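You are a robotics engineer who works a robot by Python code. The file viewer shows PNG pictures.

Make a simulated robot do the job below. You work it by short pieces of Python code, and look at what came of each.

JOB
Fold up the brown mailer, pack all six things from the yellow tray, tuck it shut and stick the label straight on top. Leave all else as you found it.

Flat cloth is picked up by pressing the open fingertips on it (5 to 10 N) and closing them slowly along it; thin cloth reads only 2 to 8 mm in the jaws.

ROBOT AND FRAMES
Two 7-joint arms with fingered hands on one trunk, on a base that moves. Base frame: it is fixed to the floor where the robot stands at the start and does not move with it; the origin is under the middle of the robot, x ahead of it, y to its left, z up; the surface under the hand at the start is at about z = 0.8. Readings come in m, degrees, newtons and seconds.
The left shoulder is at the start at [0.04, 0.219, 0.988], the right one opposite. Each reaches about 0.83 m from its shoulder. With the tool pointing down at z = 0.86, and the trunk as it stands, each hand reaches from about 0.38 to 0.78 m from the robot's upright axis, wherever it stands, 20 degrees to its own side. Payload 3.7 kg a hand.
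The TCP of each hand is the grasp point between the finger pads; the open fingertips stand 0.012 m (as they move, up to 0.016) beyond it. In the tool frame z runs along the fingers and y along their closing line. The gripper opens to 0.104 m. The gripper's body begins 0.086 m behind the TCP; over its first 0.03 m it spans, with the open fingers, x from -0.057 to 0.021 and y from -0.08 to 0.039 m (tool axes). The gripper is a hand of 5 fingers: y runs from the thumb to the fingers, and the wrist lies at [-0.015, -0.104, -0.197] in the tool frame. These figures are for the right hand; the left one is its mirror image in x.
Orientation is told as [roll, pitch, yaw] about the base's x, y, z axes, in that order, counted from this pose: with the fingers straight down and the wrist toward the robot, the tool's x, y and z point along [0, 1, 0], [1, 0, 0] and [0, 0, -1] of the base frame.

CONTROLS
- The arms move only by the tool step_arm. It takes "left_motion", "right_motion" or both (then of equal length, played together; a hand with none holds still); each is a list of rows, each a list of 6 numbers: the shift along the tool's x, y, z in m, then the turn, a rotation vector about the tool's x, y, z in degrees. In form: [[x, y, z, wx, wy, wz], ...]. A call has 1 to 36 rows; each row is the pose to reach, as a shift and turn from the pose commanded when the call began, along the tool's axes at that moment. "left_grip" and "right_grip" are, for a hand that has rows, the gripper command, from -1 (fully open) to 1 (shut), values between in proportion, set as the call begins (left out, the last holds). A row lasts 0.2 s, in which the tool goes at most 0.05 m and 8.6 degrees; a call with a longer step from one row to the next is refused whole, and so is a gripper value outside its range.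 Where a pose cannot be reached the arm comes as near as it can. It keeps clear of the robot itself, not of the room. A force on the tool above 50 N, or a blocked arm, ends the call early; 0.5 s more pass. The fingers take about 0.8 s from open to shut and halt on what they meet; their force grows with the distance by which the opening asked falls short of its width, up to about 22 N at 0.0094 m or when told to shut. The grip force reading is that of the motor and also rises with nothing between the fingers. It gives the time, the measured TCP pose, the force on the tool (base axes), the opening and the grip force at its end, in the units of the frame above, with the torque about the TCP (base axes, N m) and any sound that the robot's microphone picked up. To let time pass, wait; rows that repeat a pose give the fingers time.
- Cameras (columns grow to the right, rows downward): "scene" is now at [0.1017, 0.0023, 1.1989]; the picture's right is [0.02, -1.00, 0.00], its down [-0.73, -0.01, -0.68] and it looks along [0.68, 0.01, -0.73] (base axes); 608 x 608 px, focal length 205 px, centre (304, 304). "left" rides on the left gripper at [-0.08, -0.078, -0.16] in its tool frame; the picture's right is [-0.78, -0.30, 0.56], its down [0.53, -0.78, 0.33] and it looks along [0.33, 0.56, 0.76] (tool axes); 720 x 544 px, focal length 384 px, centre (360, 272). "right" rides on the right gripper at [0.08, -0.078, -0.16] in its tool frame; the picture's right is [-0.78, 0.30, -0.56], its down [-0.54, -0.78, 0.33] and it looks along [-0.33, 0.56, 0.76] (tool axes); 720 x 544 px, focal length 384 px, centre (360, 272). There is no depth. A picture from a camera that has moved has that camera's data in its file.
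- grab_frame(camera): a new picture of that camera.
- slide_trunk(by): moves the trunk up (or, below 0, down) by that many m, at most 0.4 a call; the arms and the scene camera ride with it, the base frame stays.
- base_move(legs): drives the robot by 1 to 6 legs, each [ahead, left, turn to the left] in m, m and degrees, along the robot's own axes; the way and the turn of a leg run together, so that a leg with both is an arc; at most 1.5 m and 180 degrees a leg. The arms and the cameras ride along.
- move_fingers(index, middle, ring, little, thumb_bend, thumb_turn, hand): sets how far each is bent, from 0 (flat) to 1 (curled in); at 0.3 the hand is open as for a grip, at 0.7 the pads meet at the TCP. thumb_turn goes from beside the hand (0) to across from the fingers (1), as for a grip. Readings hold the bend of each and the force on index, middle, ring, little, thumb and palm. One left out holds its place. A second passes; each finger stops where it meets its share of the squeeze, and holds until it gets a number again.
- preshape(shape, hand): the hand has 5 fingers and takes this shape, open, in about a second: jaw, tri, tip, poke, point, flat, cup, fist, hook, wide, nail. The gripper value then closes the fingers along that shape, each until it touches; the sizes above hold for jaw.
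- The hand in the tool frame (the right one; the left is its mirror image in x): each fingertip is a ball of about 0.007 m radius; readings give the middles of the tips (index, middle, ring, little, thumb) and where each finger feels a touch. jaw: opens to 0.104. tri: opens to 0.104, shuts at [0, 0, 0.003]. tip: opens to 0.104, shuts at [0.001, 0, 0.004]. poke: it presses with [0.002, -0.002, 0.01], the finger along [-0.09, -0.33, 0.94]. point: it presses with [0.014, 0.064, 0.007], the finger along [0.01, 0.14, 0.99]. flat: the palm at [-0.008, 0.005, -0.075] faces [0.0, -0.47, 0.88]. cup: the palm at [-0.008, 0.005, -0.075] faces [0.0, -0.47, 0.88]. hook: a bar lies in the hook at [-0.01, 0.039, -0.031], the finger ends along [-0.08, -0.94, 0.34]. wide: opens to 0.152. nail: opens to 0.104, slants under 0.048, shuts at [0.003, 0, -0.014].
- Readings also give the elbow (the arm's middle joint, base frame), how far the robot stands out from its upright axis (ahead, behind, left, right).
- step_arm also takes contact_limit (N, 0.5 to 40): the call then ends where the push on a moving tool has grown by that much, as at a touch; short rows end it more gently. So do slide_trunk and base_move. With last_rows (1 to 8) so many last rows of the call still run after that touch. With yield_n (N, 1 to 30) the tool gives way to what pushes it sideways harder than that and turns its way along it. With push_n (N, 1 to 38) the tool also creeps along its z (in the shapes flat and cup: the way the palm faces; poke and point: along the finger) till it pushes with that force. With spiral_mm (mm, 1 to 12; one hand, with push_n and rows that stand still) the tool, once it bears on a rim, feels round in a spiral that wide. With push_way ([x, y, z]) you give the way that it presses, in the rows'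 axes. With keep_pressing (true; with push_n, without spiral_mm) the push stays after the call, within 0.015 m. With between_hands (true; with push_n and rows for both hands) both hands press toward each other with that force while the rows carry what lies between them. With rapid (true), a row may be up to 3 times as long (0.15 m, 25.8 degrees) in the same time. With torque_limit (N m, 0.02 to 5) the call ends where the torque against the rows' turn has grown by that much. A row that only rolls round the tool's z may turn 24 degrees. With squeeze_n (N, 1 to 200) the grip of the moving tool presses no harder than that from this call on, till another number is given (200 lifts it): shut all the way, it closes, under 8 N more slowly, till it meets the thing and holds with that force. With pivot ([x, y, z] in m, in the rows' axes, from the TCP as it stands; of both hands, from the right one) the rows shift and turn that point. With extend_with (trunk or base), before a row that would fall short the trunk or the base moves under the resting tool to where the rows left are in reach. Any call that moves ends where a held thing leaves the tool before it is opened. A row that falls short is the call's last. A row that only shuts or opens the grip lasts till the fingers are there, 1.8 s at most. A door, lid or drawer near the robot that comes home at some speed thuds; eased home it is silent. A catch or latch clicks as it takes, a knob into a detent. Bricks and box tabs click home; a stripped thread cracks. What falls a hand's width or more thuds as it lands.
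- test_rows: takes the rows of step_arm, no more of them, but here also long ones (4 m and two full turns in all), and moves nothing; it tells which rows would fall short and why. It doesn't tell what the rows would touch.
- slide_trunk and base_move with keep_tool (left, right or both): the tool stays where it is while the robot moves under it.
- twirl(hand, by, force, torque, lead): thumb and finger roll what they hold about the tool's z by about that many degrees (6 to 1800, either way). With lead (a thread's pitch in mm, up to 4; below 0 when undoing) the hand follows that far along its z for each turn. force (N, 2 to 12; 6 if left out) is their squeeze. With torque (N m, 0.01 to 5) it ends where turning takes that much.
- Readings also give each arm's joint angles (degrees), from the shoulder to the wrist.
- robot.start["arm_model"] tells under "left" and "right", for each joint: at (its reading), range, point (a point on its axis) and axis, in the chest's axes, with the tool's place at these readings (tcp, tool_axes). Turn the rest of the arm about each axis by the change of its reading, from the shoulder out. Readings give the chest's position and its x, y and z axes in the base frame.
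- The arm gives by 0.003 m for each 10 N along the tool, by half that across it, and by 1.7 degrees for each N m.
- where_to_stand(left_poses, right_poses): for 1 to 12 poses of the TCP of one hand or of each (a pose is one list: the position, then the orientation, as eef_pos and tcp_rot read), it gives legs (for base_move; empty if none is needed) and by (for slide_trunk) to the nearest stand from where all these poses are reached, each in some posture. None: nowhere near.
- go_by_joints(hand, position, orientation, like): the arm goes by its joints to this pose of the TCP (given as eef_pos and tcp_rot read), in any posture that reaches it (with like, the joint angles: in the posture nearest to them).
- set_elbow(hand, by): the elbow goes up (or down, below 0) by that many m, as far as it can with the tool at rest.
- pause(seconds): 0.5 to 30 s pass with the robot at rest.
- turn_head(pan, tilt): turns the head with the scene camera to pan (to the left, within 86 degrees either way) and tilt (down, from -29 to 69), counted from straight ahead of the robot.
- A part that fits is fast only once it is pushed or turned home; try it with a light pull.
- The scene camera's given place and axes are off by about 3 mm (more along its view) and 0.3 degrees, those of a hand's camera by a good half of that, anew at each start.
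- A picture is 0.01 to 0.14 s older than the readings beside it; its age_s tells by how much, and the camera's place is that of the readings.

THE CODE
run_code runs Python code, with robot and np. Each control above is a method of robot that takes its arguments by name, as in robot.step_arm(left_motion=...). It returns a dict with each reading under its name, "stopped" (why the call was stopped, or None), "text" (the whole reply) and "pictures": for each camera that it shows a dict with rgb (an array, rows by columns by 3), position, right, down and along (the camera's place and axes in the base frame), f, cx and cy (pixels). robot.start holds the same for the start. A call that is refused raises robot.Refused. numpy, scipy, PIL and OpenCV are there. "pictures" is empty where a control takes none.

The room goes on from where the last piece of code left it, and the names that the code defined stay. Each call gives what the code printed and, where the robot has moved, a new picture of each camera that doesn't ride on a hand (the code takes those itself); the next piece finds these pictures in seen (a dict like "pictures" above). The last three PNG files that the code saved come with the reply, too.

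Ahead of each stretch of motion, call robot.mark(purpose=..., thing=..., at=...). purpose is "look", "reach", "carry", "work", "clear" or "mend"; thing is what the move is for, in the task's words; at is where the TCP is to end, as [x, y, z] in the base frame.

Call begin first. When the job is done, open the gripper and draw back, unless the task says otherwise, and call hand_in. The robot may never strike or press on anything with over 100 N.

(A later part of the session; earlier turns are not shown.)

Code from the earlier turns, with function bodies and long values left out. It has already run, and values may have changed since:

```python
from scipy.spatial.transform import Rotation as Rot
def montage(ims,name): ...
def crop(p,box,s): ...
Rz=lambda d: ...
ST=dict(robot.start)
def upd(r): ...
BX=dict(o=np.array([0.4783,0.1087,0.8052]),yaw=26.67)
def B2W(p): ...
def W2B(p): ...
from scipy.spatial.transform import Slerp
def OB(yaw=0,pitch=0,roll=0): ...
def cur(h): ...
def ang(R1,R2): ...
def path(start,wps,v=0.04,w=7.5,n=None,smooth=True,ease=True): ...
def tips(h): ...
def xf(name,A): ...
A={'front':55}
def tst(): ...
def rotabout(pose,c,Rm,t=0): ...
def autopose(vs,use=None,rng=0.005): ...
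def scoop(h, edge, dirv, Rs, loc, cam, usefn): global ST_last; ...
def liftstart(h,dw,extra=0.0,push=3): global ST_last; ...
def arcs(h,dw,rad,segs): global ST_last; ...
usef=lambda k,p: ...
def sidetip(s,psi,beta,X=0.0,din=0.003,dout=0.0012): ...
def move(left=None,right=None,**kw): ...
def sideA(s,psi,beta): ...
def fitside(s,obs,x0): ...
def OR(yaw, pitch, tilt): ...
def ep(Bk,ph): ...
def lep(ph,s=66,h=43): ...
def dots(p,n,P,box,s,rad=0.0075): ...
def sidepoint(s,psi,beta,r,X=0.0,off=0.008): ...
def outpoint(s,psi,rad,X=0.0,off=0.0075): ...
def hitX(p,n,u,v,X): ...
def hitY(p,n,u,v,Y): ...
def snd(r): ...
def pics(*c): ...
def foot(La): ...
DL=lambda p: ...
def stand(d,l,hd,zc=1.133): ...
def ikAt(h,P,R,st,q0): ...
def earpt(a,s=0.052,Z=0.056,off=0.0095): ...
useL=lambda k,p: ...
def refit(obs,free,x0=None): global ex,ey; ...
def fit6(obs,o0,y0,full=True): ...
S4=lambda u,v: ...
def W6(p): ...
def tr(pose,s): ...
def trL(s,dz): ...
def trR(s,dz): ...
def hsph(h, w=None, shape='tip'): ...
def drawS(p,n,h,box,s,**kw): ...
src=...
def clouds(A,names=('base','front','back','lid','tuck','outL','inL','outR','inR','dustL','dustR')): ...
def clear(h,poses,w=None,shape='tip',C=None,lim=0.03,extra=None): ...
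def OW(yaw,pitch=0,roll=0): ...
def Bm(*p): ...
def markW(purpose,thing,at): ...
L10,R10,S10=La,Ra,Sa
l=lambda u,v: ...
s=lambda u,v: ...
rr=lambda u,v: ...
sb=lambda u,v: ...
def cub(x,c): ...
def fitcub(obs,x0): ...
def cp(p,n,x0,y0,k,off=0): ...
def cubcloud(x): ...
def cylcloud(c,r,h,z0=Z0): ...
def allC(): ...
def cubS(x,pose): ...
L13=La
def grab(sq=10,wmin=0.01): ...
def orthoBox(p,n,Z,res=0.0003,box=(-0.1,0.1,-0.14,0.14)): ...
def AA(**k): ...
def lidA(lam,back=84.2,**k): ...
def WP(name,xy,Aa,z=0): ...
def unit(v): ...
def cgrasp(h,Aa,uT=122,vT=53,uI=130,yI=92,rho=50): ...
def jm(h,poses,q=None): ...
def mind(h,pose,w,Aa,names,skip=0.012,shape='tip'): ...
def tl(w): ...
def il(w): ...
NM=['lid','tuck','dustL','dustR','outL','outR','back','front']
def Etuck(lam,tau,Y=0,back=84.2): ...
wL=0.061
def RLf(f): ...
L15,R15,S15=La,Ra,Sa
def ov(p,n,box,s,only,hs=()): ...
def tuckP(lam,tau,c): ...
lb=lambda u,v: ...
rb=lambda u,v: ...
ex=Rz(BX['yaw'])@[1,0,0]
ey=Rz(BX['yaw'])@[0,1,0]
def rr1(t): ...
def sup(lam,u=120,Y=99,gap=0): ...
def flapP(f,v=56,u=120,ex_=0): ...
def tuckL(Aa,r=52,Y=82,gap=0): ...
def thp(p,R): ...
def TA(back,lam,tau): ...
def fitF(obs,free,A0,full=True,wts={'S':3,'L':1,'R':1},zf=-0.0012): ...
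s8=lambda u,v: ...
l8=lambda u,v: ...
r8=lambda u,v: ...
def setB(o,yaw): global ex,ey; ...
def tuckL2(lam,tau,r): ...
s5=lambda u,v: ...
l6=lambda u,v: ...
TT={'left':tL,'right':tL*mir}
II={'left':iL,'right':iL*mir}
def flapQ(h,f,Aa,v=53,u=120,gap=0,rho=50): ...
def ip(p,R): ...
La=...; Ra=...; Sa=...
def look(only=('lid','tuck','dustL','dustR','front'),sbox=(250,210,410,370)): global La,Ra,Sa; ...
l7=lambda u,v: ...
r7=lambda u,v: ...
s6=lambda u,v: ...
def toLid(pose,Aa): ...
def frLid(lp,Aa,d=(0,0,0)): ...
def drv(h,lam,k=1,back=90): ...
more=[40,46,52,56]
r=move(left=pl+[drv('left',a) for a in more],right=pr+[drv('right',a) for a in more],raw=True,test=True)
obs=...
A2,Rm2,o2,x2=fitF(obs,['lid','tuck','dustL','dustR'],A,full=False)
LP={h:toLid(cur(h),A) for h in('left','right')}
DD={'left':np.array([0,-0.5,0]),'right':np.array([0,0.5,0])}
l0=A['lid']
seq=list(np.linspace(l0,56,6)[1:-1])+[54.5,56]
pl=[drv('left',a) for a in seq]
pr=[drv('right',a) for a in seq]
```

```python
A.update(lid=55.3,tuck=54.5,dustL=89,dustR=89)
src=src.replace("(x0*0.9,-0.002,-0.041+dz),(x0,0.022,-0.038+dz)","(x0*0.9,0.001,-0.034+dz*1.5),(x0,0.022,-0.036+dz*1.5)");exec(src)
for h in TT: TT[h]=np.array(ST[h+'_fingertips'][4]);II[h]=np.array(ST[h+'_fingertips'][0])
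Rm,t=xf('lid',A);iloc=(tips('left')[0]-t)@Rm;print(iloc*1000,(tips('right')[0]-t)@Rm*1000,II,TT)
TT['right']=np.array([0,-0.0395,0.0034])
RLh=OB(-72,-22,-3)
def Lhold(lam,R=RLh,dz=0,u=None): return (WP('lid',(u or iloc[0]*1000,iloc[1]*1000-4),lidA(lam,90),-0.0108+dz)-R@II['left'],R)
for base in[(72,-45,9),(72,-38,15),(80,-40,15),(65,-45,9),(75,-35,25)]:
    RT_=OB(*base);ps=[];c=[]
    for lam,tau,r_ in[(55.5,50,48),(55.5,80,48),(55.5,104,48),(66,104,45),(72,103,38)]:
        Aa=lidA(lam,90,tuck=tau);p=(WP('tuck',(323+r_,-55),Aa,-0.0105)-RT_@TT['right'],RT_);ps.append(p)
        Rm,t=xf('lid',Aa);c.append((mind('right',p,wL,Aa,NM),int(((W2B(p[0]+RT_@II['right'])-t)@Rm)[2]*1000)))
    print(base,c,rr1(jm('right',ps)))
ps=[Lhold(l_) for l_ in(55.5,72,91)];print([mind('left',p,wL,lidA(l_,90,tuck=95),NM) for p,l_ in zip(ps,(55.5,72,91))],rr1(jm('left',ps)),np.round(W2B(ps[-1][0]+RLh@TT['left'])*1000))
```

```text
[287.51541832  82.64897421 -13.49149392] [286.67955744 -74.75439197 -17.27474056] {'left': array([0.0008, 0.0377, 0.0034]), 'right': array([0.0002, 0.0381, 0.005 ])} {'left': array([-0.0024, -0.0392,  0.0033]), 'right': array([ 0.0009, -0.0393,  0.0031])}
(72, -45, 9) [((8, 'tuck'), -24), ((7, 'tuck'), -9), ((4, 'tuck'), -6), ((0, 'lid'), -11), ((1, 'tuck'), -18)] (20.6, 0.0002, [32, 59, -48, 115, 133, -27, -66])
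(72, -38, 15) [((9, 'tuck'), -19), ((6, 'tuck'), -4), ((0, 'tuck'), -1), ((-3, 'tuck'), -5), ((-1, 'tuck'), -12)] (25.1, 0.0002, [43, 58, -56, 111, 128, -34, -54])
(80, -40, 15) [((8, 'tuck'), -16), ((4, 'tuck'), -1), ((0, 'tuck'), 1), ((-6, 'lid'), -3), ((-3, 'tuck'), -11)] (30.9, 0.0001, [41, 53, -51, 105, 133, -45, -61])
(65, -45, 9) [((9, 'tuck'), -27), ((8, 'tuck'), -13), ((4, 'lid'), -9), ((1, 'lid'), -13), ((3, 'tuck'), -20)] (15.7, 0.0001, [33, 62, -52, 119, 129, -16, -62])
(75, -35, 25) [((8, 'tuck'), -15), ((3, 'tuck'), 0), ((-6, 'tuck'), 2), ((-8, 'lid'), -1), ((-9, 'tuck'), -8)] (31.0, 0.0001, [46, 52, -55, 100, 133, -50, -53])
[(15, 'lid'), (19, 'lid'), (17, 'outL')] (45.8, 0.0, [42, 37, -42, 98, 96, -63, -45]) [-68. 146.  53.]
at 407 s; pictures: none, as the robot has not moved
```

```python
out=[]
for yaw in(62,72,82):
  for pitch in(-42,-52,-62):
    for roll in(-15,-5,5):
        RT_=OB(yaw,pitch,roll);ps=[];c=[];zi=[]
        for lam,tau,r_ in[(55.5,50,50),(55.5,103,50),(66,103,46),(72,102,39)]:
            Aa=lidA(lam,90,tuck=tau);p=(WP('tuck',(323+r_,-55),Aa,-0.0105)-RT_@TT['right'],RT_);ps.append(p)
            Rm,t=xf('lid',Aa);c.append(mind('right',p,wL,Aa,NM)[0]);zi.append(int(((W2B(p[0]+RT_@II['right'])-t)@Rm)[2]*1000))
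        j=rr1(jm('right',ps));print((yaw,pitch,roll),c,max(zi),j)
```

```text
(62, -42, -15) [11, 12, 10, 10] -7 (3.0, 0.0173, [83, 62, -117, 136, 143, 38, -82])
(62, -42, -5) [11, 9, 5, 8] -7 (3.0, 0.0001, [80, 66, -110, 131, 138, 21, -70])
(62, -42, 5) [10, 4, 1, 5] -7 (10.4, 0.0001, [71, 67, -97, 125, 103, 6, -30])
(62, -52, -15) [9, 12, 11, 10] -13 (3.0, 0.0139, [39, 66, -76, 134, 126, 28, -80])
(62, -52, -5) [8, 10, 6, 8] -12 (4.6, 0.0001, [25, 64, -55, 129, 120, 9, -68])
(62, -52, 5) [7, 4, 3, 5] -12 (11.1, 0.0001, [15, 58, -36, 123, 128, -12, -71])
(62, -62, -15) [6, 11, 11, 8] -16 (3.0, 0.0039, [-8, 42, -22, 130, 102, -1, -74])
(62, -62, -5) [6, 9, 5, 8] -16 (7.0, 0.0001, [-5, 43, -19, 125, 128, -13, -90])
(62, -62, 5) [5, 4, 1, 6] -16 (13.3, 0.0002, [0, 46, -20, 119, 139, -23, -91])
(72, -42, -15) [10, 10, 9, 8] -2 (3.0, 0.0001, [73, 67, -103, 132, 137, 19, -79])
(72, -42, -5) [10, 8, 6, 6] -2 (9.8, 0.0001, [86, 65, -116, 126, 94, 12, -25])
(72, -42, 5) [9, 4, 1, 3] -2 (17.0, 0.0001, [39, 62, -56, 118, 126, -20, -59])
(72, -52, -15) [8, 10, 9, 8] -8 (4.6, 0.0002, [19, 62, -48, 129, 115, 4, -70])
(72, -52, -5) [8, 7, 6, 6] -8 (10.9, 0.0001, [14, 57, -36, 123, 128, -14, -77])
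(72, -52, 5) [7, 3, 3, 3] -8 (18.0, 0.0002, [18, 55, -35, 116, 136, -27, -78])
(72, -62, -15) [5, 9, 9, 7] -12 (7.3, 0.0001, [-6, 42, -18, 125, 128, -16, -95])
(72, -62, -5) [5, 7, 3, 6] -12 (13.4, 0.0002, [0, 46, -20, 119, 139, -25, -94])
(72, -62, 5) [4, 2, 2, 3] -12 (20.2, 0.0002, [7, 46, -23, 112, 143, -36, -90])
(82, -42, -15) [10, 8, 7, 6] 3 (9.3, 0.0001, [68, 67, -95, 126, 70, 5, -14])
(82, -42, -5) [9, 6, 4, 3] 3 (16.3, 0.0001, [37, 61, -54, 119, 124, -22, -66])
(82, -42, 5) [9, 3, 1, 0] 3 (24.0, 0.0002, [37, 57, -50, 112, 130, -36, -66])
(82, -52, -15) [7, 7, 6, 6] -3 (10.9, 0.0001, [12, 56, -33, 123, 129, -17, -85])
(82, -52, -5) [7, 5, 4, 3] -3 (17.9, 0.0002, [17, 55, -34, 116, 135, -29, -82])
(82, -52, 5) [6, 2, -1, -2] -3 (25.5, 0.0002, [23, 52, -36, 109, 138, -41, -79])
(82, -62, -15) [5, 6, 6, 6] -9 (13.8, 0.0002, [0, 45, -19, 118, 138, -28, -99])
(82, -62, -5) [4, 4, 3, 3] -9 (20.5, 0.0002, [7, 46, -23, 112, 142, -38, -94])
(82, -62, 5) [3, 1, -1, -5] -9 (18.8, 0.0002, [14, 45, -26, 105, 144, -49, -89])
at 407 s; pictures: none, as the robot has not moved
```

```python
RT_=OB(71,-48,1);RT2=OB(72,-50,-4)
def Rtuck(lam,tau,r_,gap=0,R=None,Y=-55):
    R=RT_ if R is None else R
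    return (WP('tuck',(323+r_,Y),lidA(lam,90,tuck=tau),-0.0105-gap)-R@TT['right'],R)
def thR(p,R): return (Bm(*p)-R@TT['right'],R)
print(np.round(tips('right')*1000)[[0,4]])
pre=Rtuck(55.5,54,50,0.012)
Rw=[thR((-46,-146,118),OB(60,-48,8)),thR((-72,-146,166),OB(67,-48,5)),thR((-96,-100,180),OB(70,-48,2)),pre]
pr=path(cur('right'),Rw,v=0.028);N=len(pr)
P0,R0_=cur('left');I0=P0+R0_@II['left'];I1=Lhold(55.5)[0]+RLh@II['left'];sl=Slerp([0,1],Rot.from_matrix([R0_,RLh]))
pl=[]
for i in range(1,N+1):
    s_=i/N;s2=s_*s_*(3-2*s_)*0.5+0.5*s_;R=sl(s2).as_matrix();pl.append((I0+(I1-I0)*min(1,2.5*s_)-R@II['left'],R))
clear('left',pl,wL);clear('right',pr,wL);print(N,rr1(jm('left',pl)),rr1(jm('right',pr)),max(ang(a[1],b[1]) for a,b in zip([cur('left')]+pl,pl)))
r=move(left=pl,right=pr,raw=True,test=True)
if 'every row' in r['text']:
    markW('reach','brown mailer tuck flap',pre[0])
    move(left=pl,right=pr,raw=True)
    print(ST['left_touch']);look()
```

```text
[[ -10.  -75.  159.]
 [ -41. -118.  102.]]
left {'lid': (-1, 'row3', (-1, 38, 3)), 'tuck': (15, 'row0', (10, 15, -35)), 'outL': (17, 'row0', (0, -38, 2)), 'inL': (17, 'row0', (0, -38, 2)), 'dustL': (-6, 'row0', (0, -38, 2))}
right {'lid': (9, 'row0', (1, 38, 3)), 'tuck': (13, 'row7', (0, -38, 2)), 'outR': (27, 'row0', (0, -38, 2)), 'inR': (30, 'row0', (0, -38, 2)), 'dustR': (8, 'row0', (0, -38, 2))}
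8 (40.1, 0.0, [52, 34, -40, 94, 98, -69, -39]) (12.7, 0.0002, [43, 70, -53, 131, 115, -11, -41]) 5.034342255258544
8 rows: every row is in reach
left fingertips at the last pose, as now bent (base frame): [[0.393, 0.235, 0.955], [0.381, 0.292, 0.986], [0.394, 0.304, 0.993], [0.404, 0.312, 0.997], [0.362, 0.3, 0.928]]
right fingertips at the last pose, as now bent (base frame): [[0.329, 0.147, 1.028], [0.323, 0.081, 1.031], [0.337, 0.069, 1.034], [0.347, 0.061, 1.038], [0.316, 0.096, 0.972]]
   left_touch : [[-0.003, 0.0368, 0.0082], None, None, None, None]
   left joints allow a turn about the tool's z of : [140.0, -190.0]
   right joints allow a turn about the tool's z of : [0.0, -200.0]
L t=409.5 B [-25.7 111.8 143.4] rpy [ -3.2 -21.6 -72.1] F [1.3 0.2 0.4] w 0.061 ff [1.9, 0.0, 0.1, 0.0, 0.0, 0.0]
R t=409.5 B [-97.  -32.1 201.1] rpy [  1.5 -47.8  70.5] F [-0.7  0.7  0. ] w 0.0645 ff [0.0, 0.0, 0.0, 0.0, 0.0, 0.0]
[[-0.003, 0.0368, 0.0082], None, None, None, None]
at 409 s; pictures: scene, m.png, s.png
```

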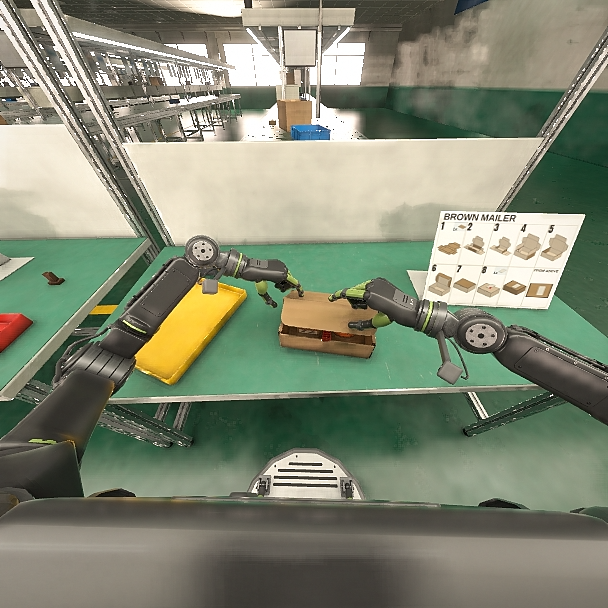

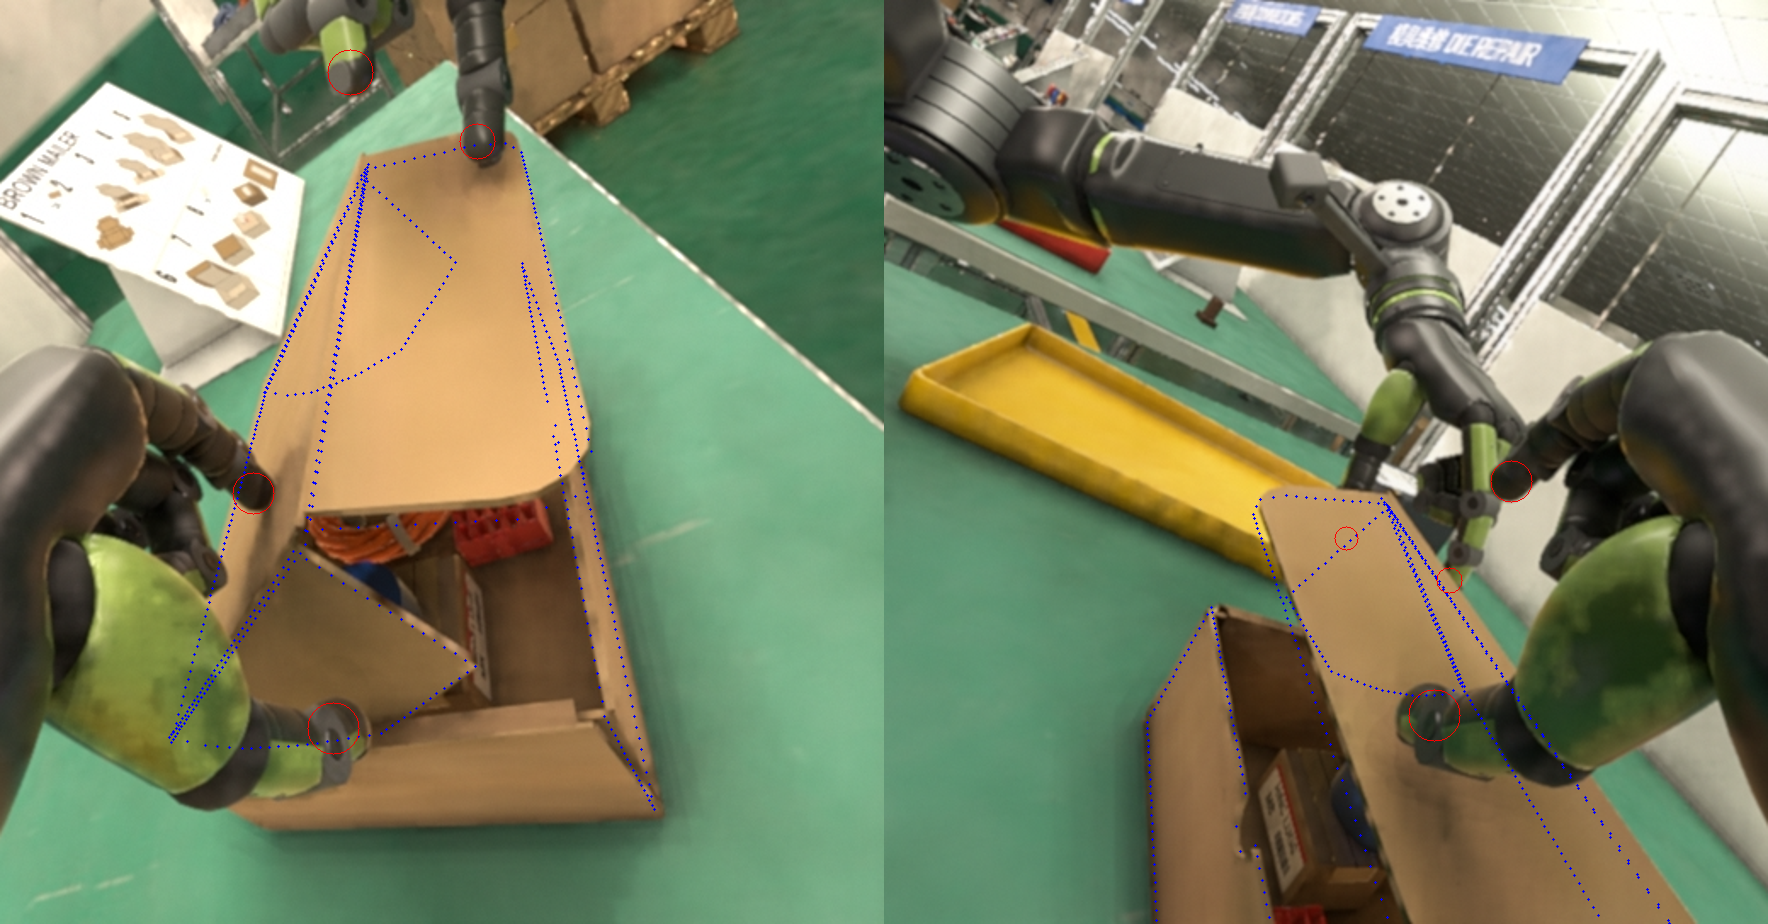

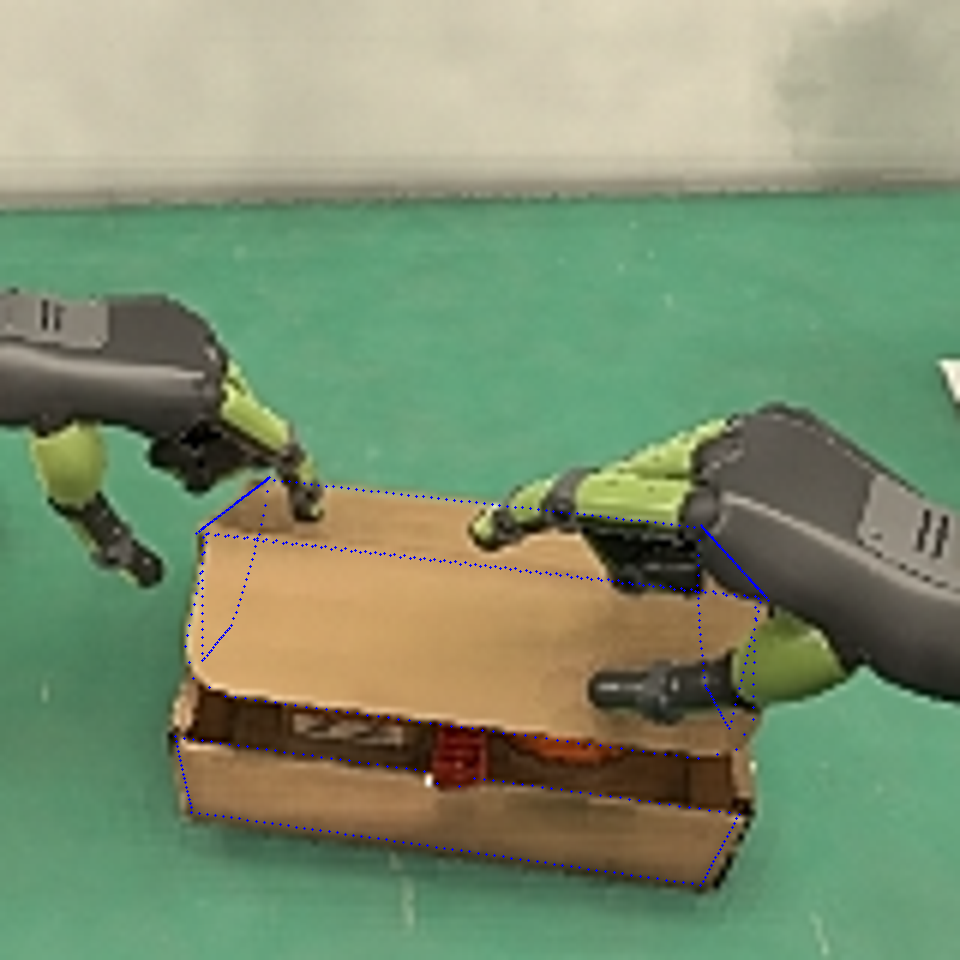

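```python
sl=Slerp([54,103],Rot.from_matrix([RT_,RT2]))
pr=[Rtuck(55.3,t_,52,g_,sl(t_).as_matrix()) for t_,g_ in[(54,0.003),(63,0),(75,0),(87,0),(97,0),(103,0)]]
markW('work','brown mailer tuck flap',pr[-1][0])
move(right=pr,raw=True)
A['tuck']=103;print(ST['right_touch'],ST['left_finger forces']);look()
```

```text
right_touch : [None, None, None, None, [-0.0028, -0.0422, 0.0115]]
   right joints allow a turn about the tool's z of : [0.0, -250.0]
R t=411.1 B [-71.1 -32.  153.7] rpy [ -4.  -50.1  72.2] F [-3.1  0.1  1.6] w 0.0641 ff [0.0, 0.1, 0.0, 0.0, 3.4, 0.1]
[None, None, None, None, [-0.0028, -0.0422, 0.0115]] [0.0, 0.0, 0.1, 0.0, 0.0, 0.0]
at 411 s; pictures: scene, m.png, s.png
```

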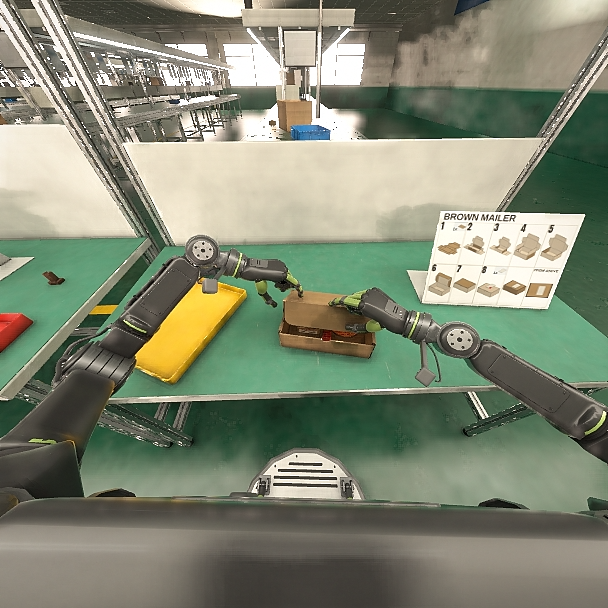

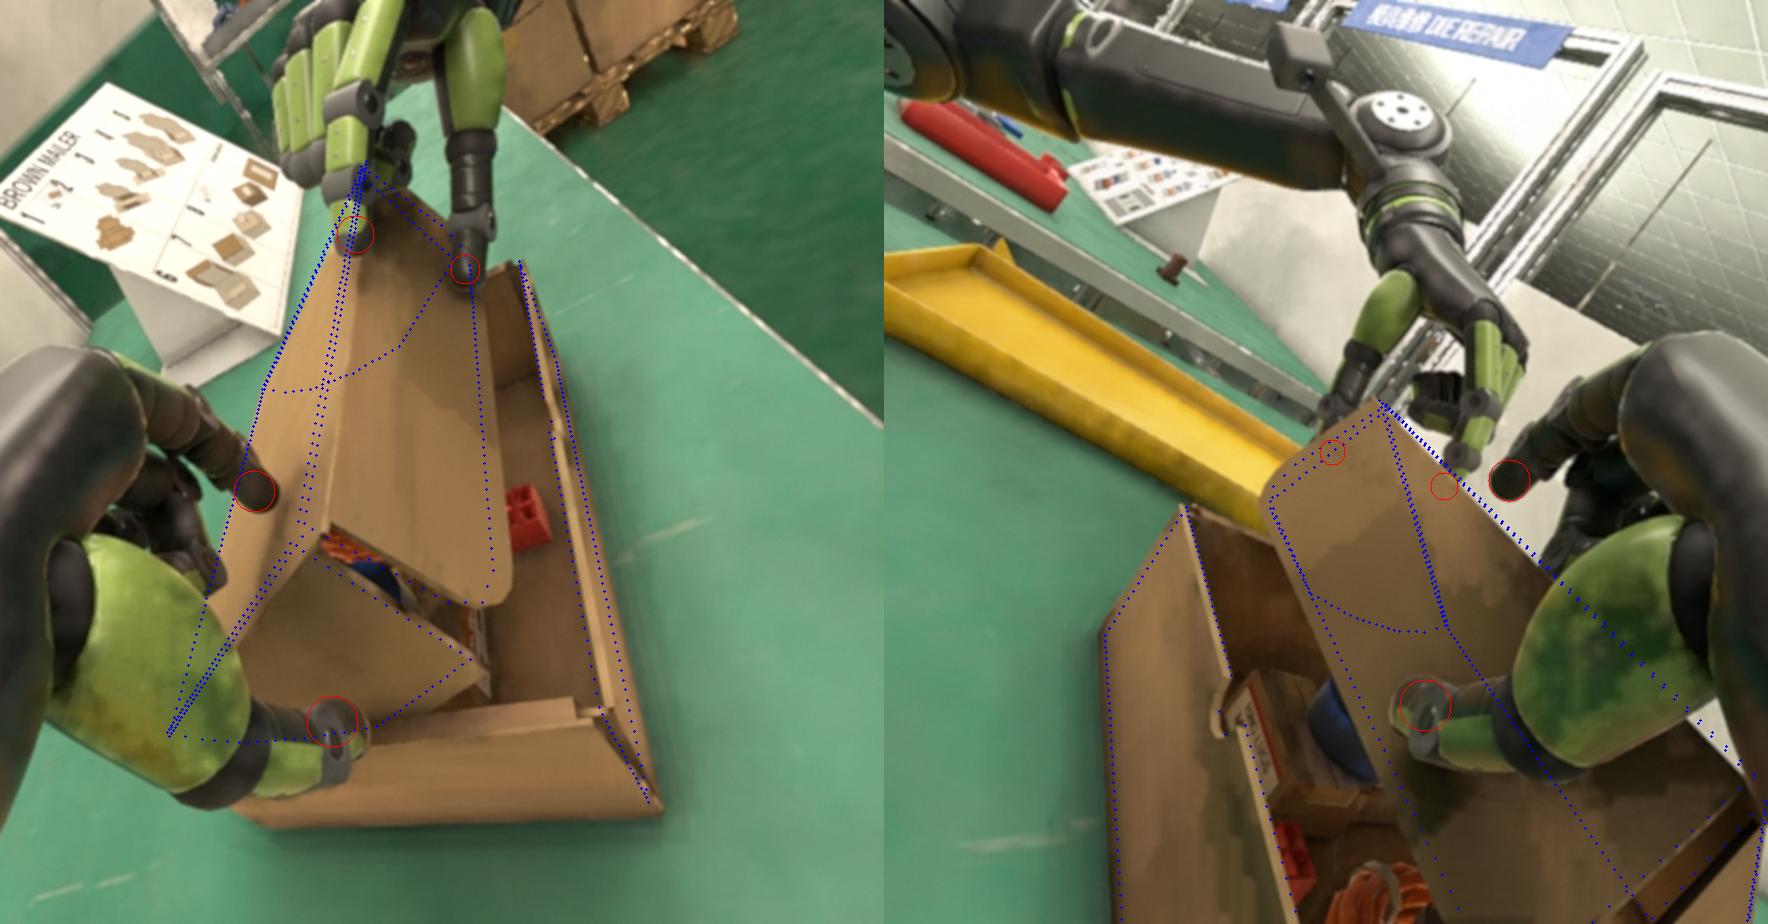

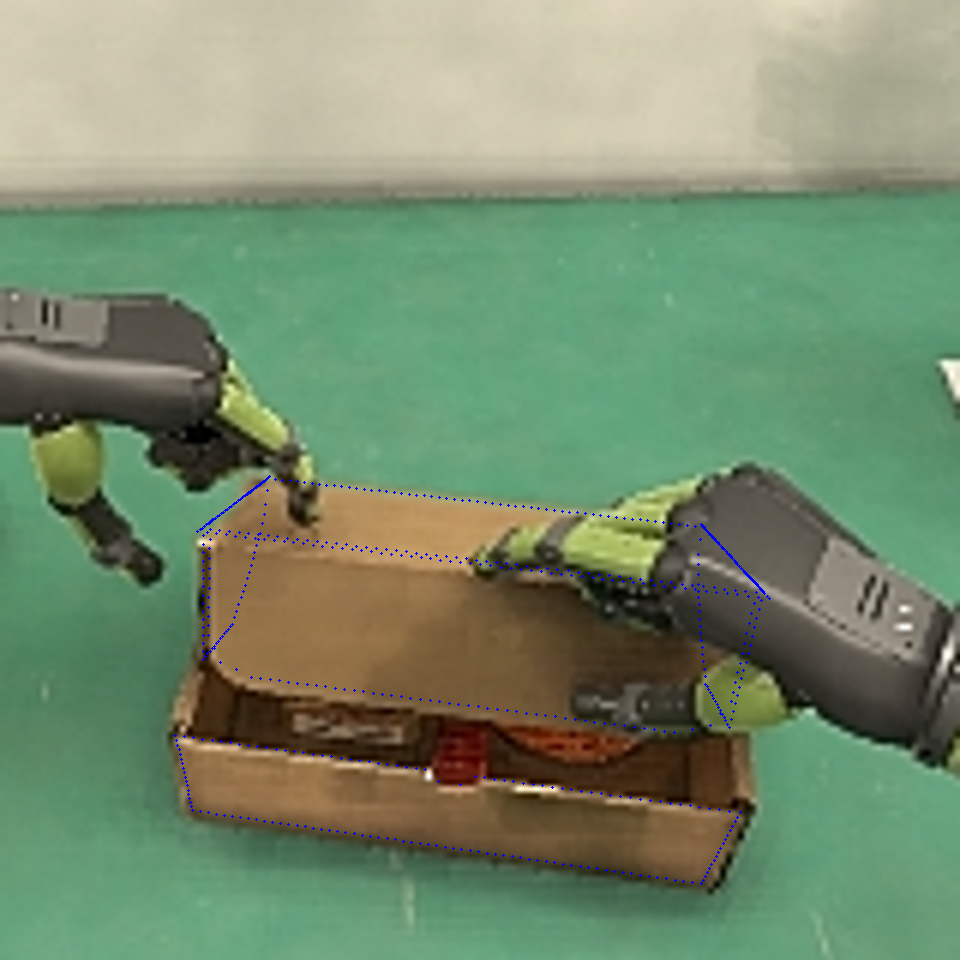

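```python
seq=[(58.5,102,50),(62,102,48),(66,102,45),(69.5,101.5,42),(72,101,39)]
pr=[Rtuck(l_,t_,r_,0,RT2) for l_,t_,r_ in seq];pl=[Lhold(l_) for l_,t_,r_ in seq]
markW('work','brown mailer lid',pl[-1][0])
move(left=pl,right=pr,raw=True,contact_limit=7)
A.update(lid=72,tuck=101);print(ST['right_touch'],ST['left_touch']);look()
```

```text
left_touch : [[-0.0018, 0.0398, 0.0108], None, None, None, None]
   right_touch : [None, None, None, None, [-0.0053, -0.0432, 0.0101]]
   left joints allow a turn about the tool's z of : [150.0, -180.0]
   right joints allow a turn about the tool's z of : [10.0, -270.0]
L t=413.1 B [-43.8 112.1 110.7] rpy [ -2.8 -22.7 -71.5] F [2.8 0.9 3.9] w 0.0614 ff [4.1, 0.0, 0.1, 0.0, 0.0, 0.0]
R t=413.1 B [-75.6 -34.7 117.5] rpy [ -3.9 -50.   72. ] F [-2.5 -0.9 -1.3] w 0.064 ff [0.0, 0.0, 0.0, 0.0, 2.6, 0.0]
[None, None, None, None, [-0.0053, -0.0432, 0.0101]] [[-0.0018, 0.0398, 0.0108], None, None, None, None]
at 413 s; pictures: scene, m.png, s.png
```

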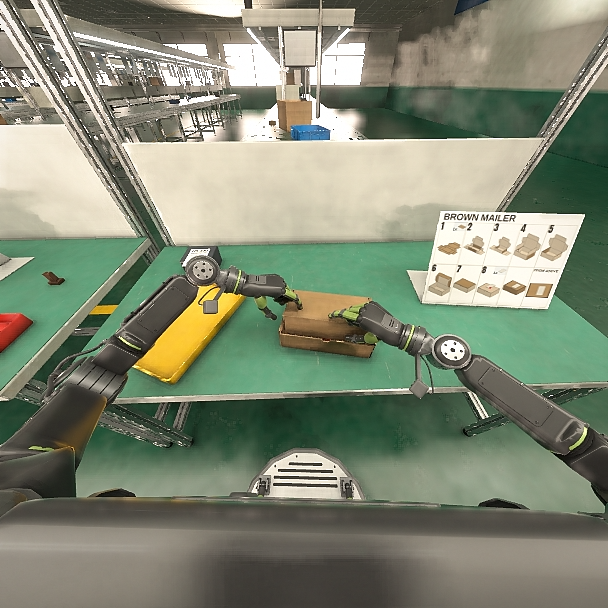

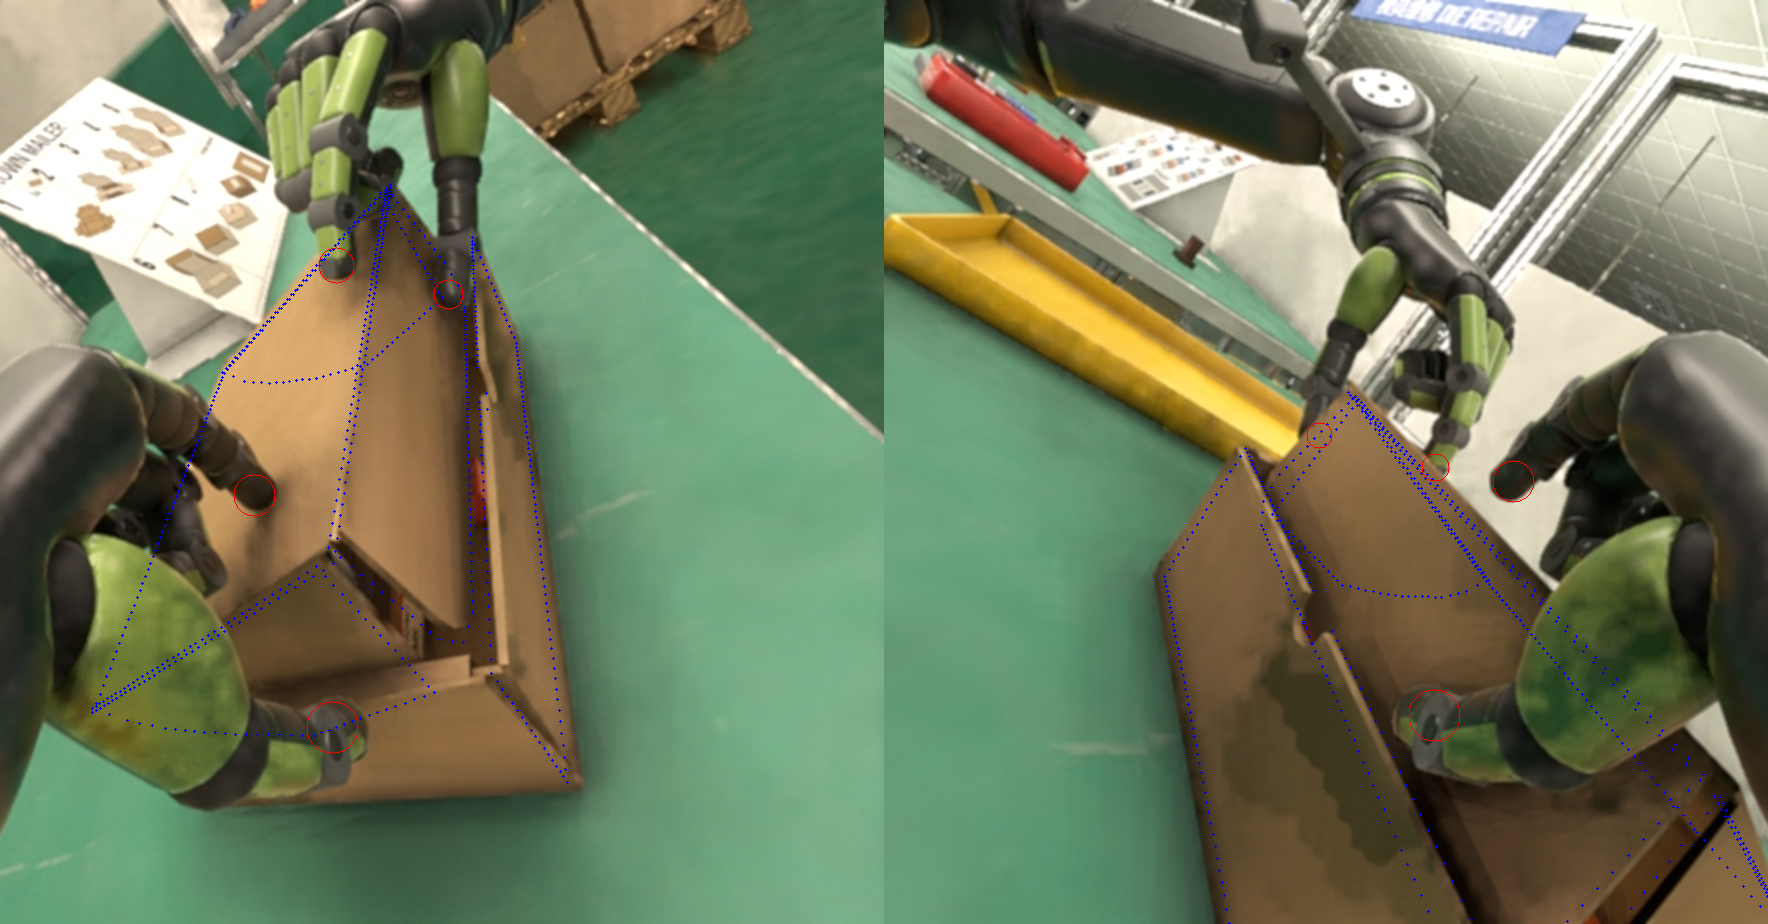

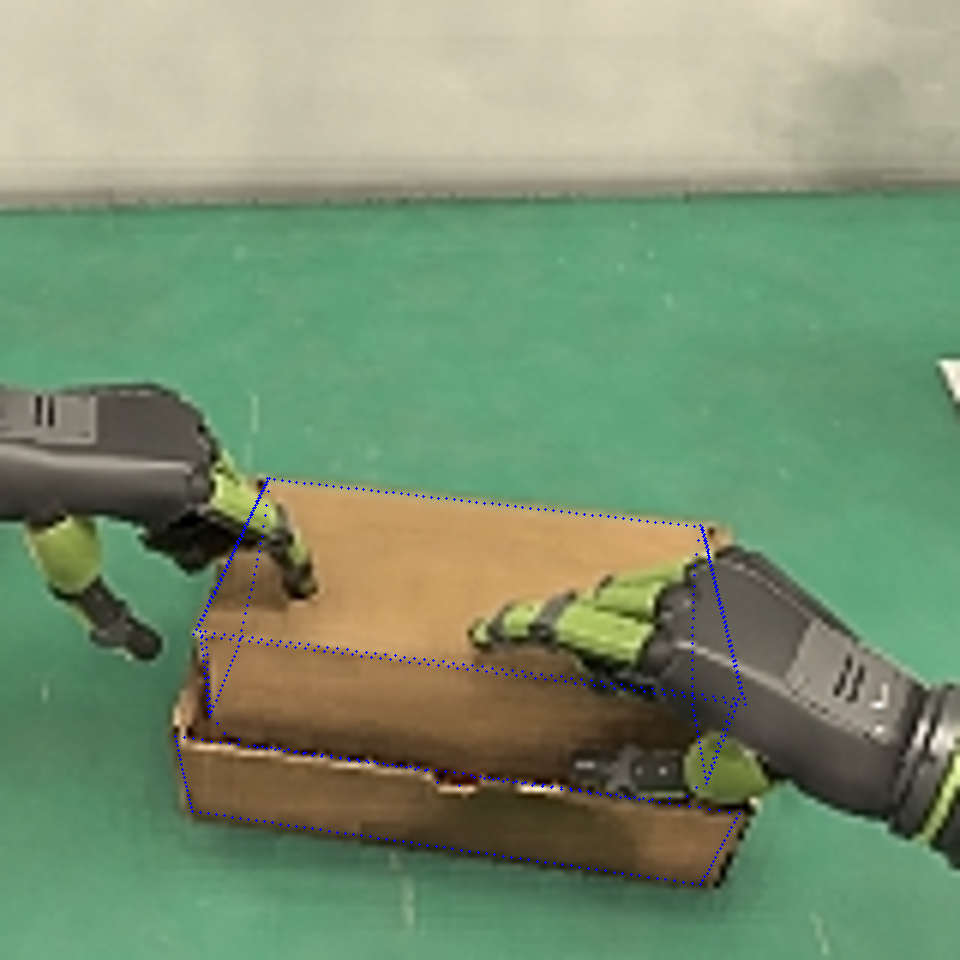

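```python
P,R=cur('right')
Rw=[(P-ex*0.014+[0,0,0.006]-ey*0.004,R),(P-ex*0.022+[0,0,0.02]-ey*0.05,OB(73,-46,-2)),(Bm(-60,-215,150),OB(78,-22,0))]
pr=[(P-ex*0.006+[0,0,0.002],R)]+path((P-ex*0.006+[0,0,0.002],R),Rw,v=0.03);N=len(pr)
lams=np.r_[72.5,73,np.linspace(75,86,N-2)]
pl=[Lhold(l_) for l_ in lams]
markW('work','brown mailer lid',Lhold(90)[0])
move(left=pl,right=pr,raw=True)
if ST['left_finger forces'][0]<9:
    move(left=[Lhold(l_) for l_ in(87.5,89,90.5,92,93.5,95)],raw=True,contact_limit=6)
print(ST['left_touch'],np.round(tips('left')[0]*1000,1))
A.update(lid=90,tuck=84);look()
```

```text
left_touch : [[-0.0031, 0.0394, 0.0111], None, None, None, None]
   left joints allow a turn about the tool's z of : [150.0, -180.0]
   right joints allow a turn about the tool's z of : [80.0, -150.0]
L t=415.4 B [-54.3 112.8  83.1] rpy [ -3.2 -21.8 -72.5] F [0.9 0.5 2.4] w 0.06 ff [3.1, 0.0, 0.0, 0.0, 0.0, 0.1]
R t=415.4 B [ -59.6 -213.4  150.1] rpy [ -0.2 -21.9  77.8] F [ 0.8 -0.8  0.6] w 0.0665 ff [0.1, 0.1, 0.0, 0.1, 0.0, 0.1]
STOPPED: stopped in row 6 (left hand): the force on the tool changed by as much as was asked; the commanded pose now lies on the row's line, as far along as the tool got
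   left_touch : [[-0.0014, 0.038, 0.0115], None, None, None, None]
   left joints allow a turn about the tool's z of : [150.0, -120.0]
   stopped in row 6 (left hand) : the force on the tool changed by as much as was asked; the commanded pose now lies on the row's line, as far along as the tool got
L t=417.3 B [-54.8 112.4  67.5] rpy [ -3.  -22.1 -71.9] F [-0.6  0.6  2.9] w 0.0596 ff [3.0, 0.0, 0.0, 0.0, 0.0, 0.1]
[[-0.0014, 0.038, 0.0115], None, None, None, None] [-43.4  78.   78. ]
at 417 s; pictures: scene, m.png, s.png
```

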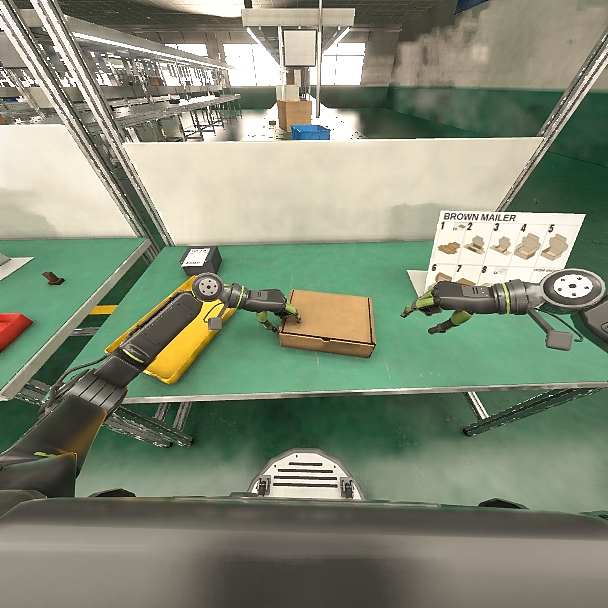

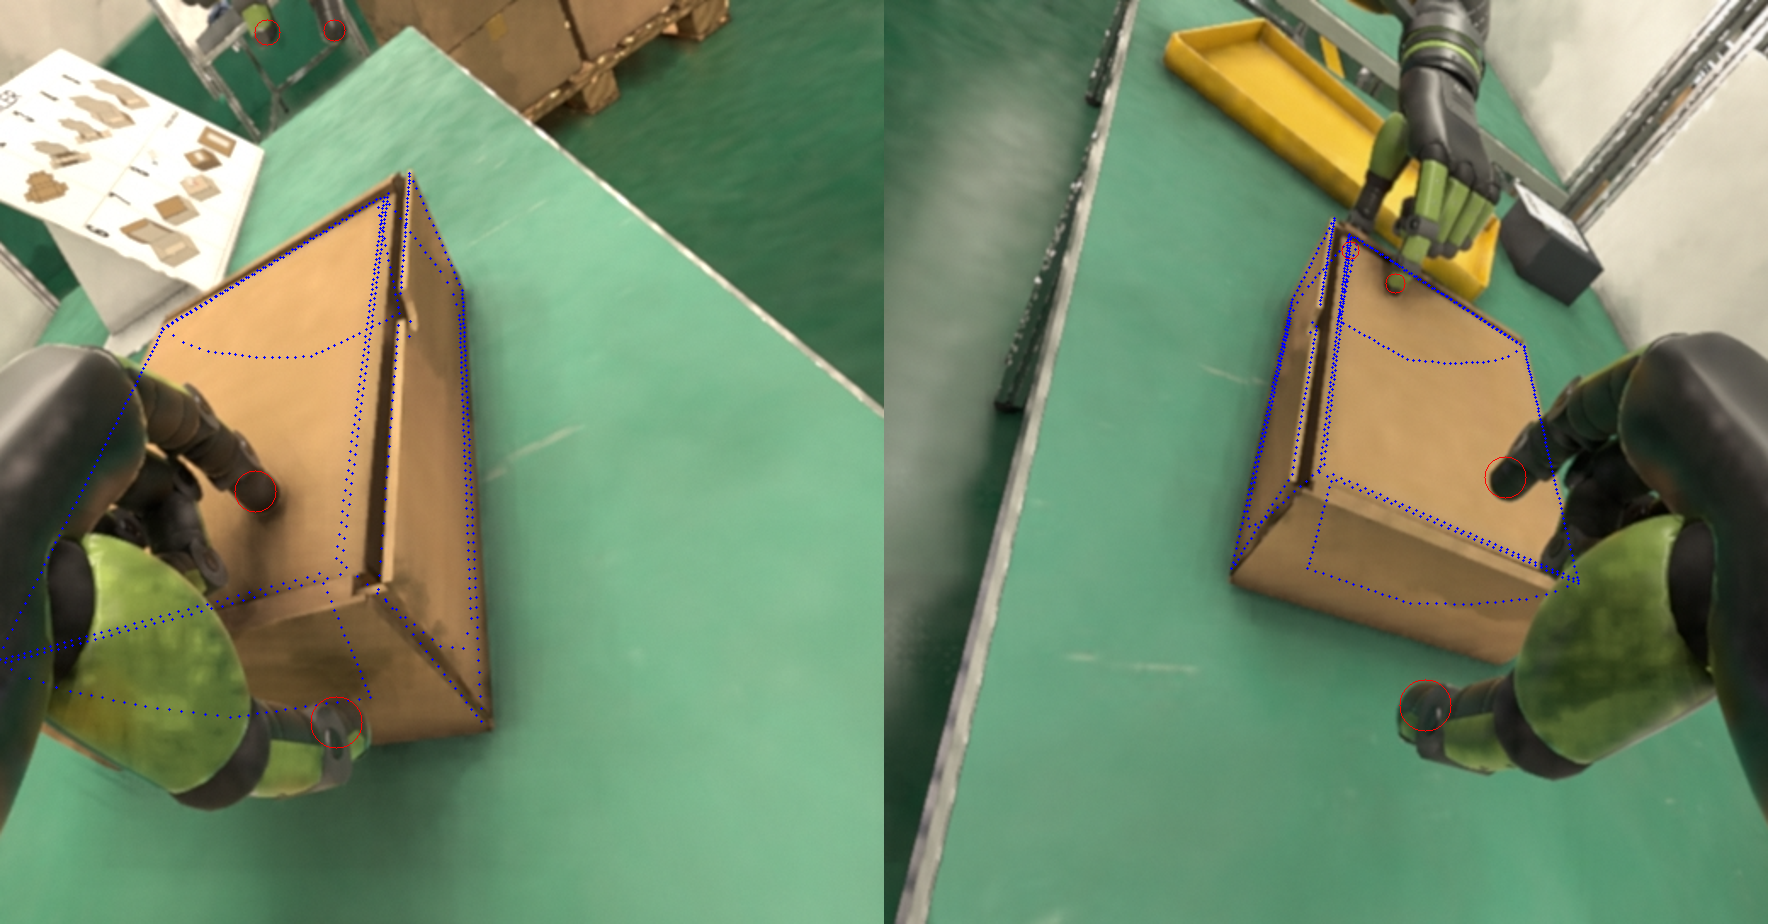

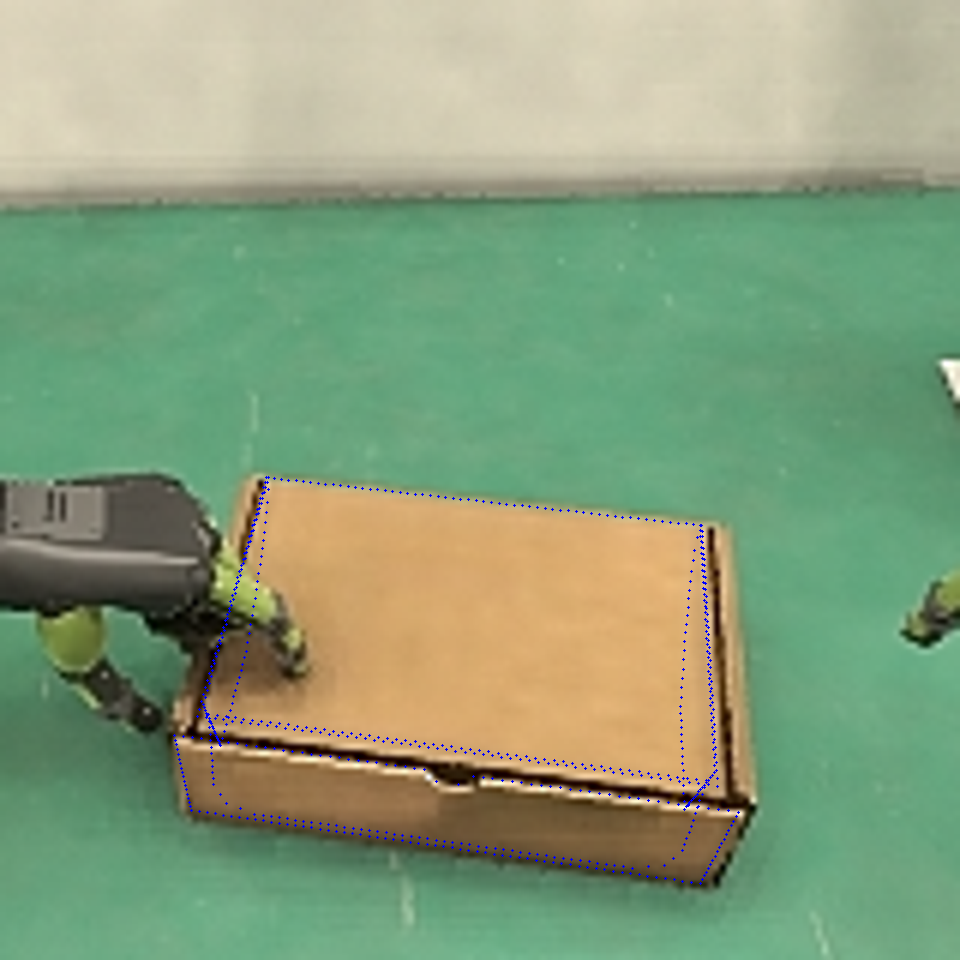

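```python
L16,R16,S16=La,Ra,Sa
montage([crop(S10,(172,235,232,285),14),crop(L13,(150,95,330,250),4.5)],'m.png')
montage([crop(R15,(0,120,160,230),5),crop(R16,(340,85,440,190),6)],'n.png')
crop(S15,(418,205,590,315),8).save('c.png')
```

```text
at 417 s; pictures: m.png, n.png, c.png
```

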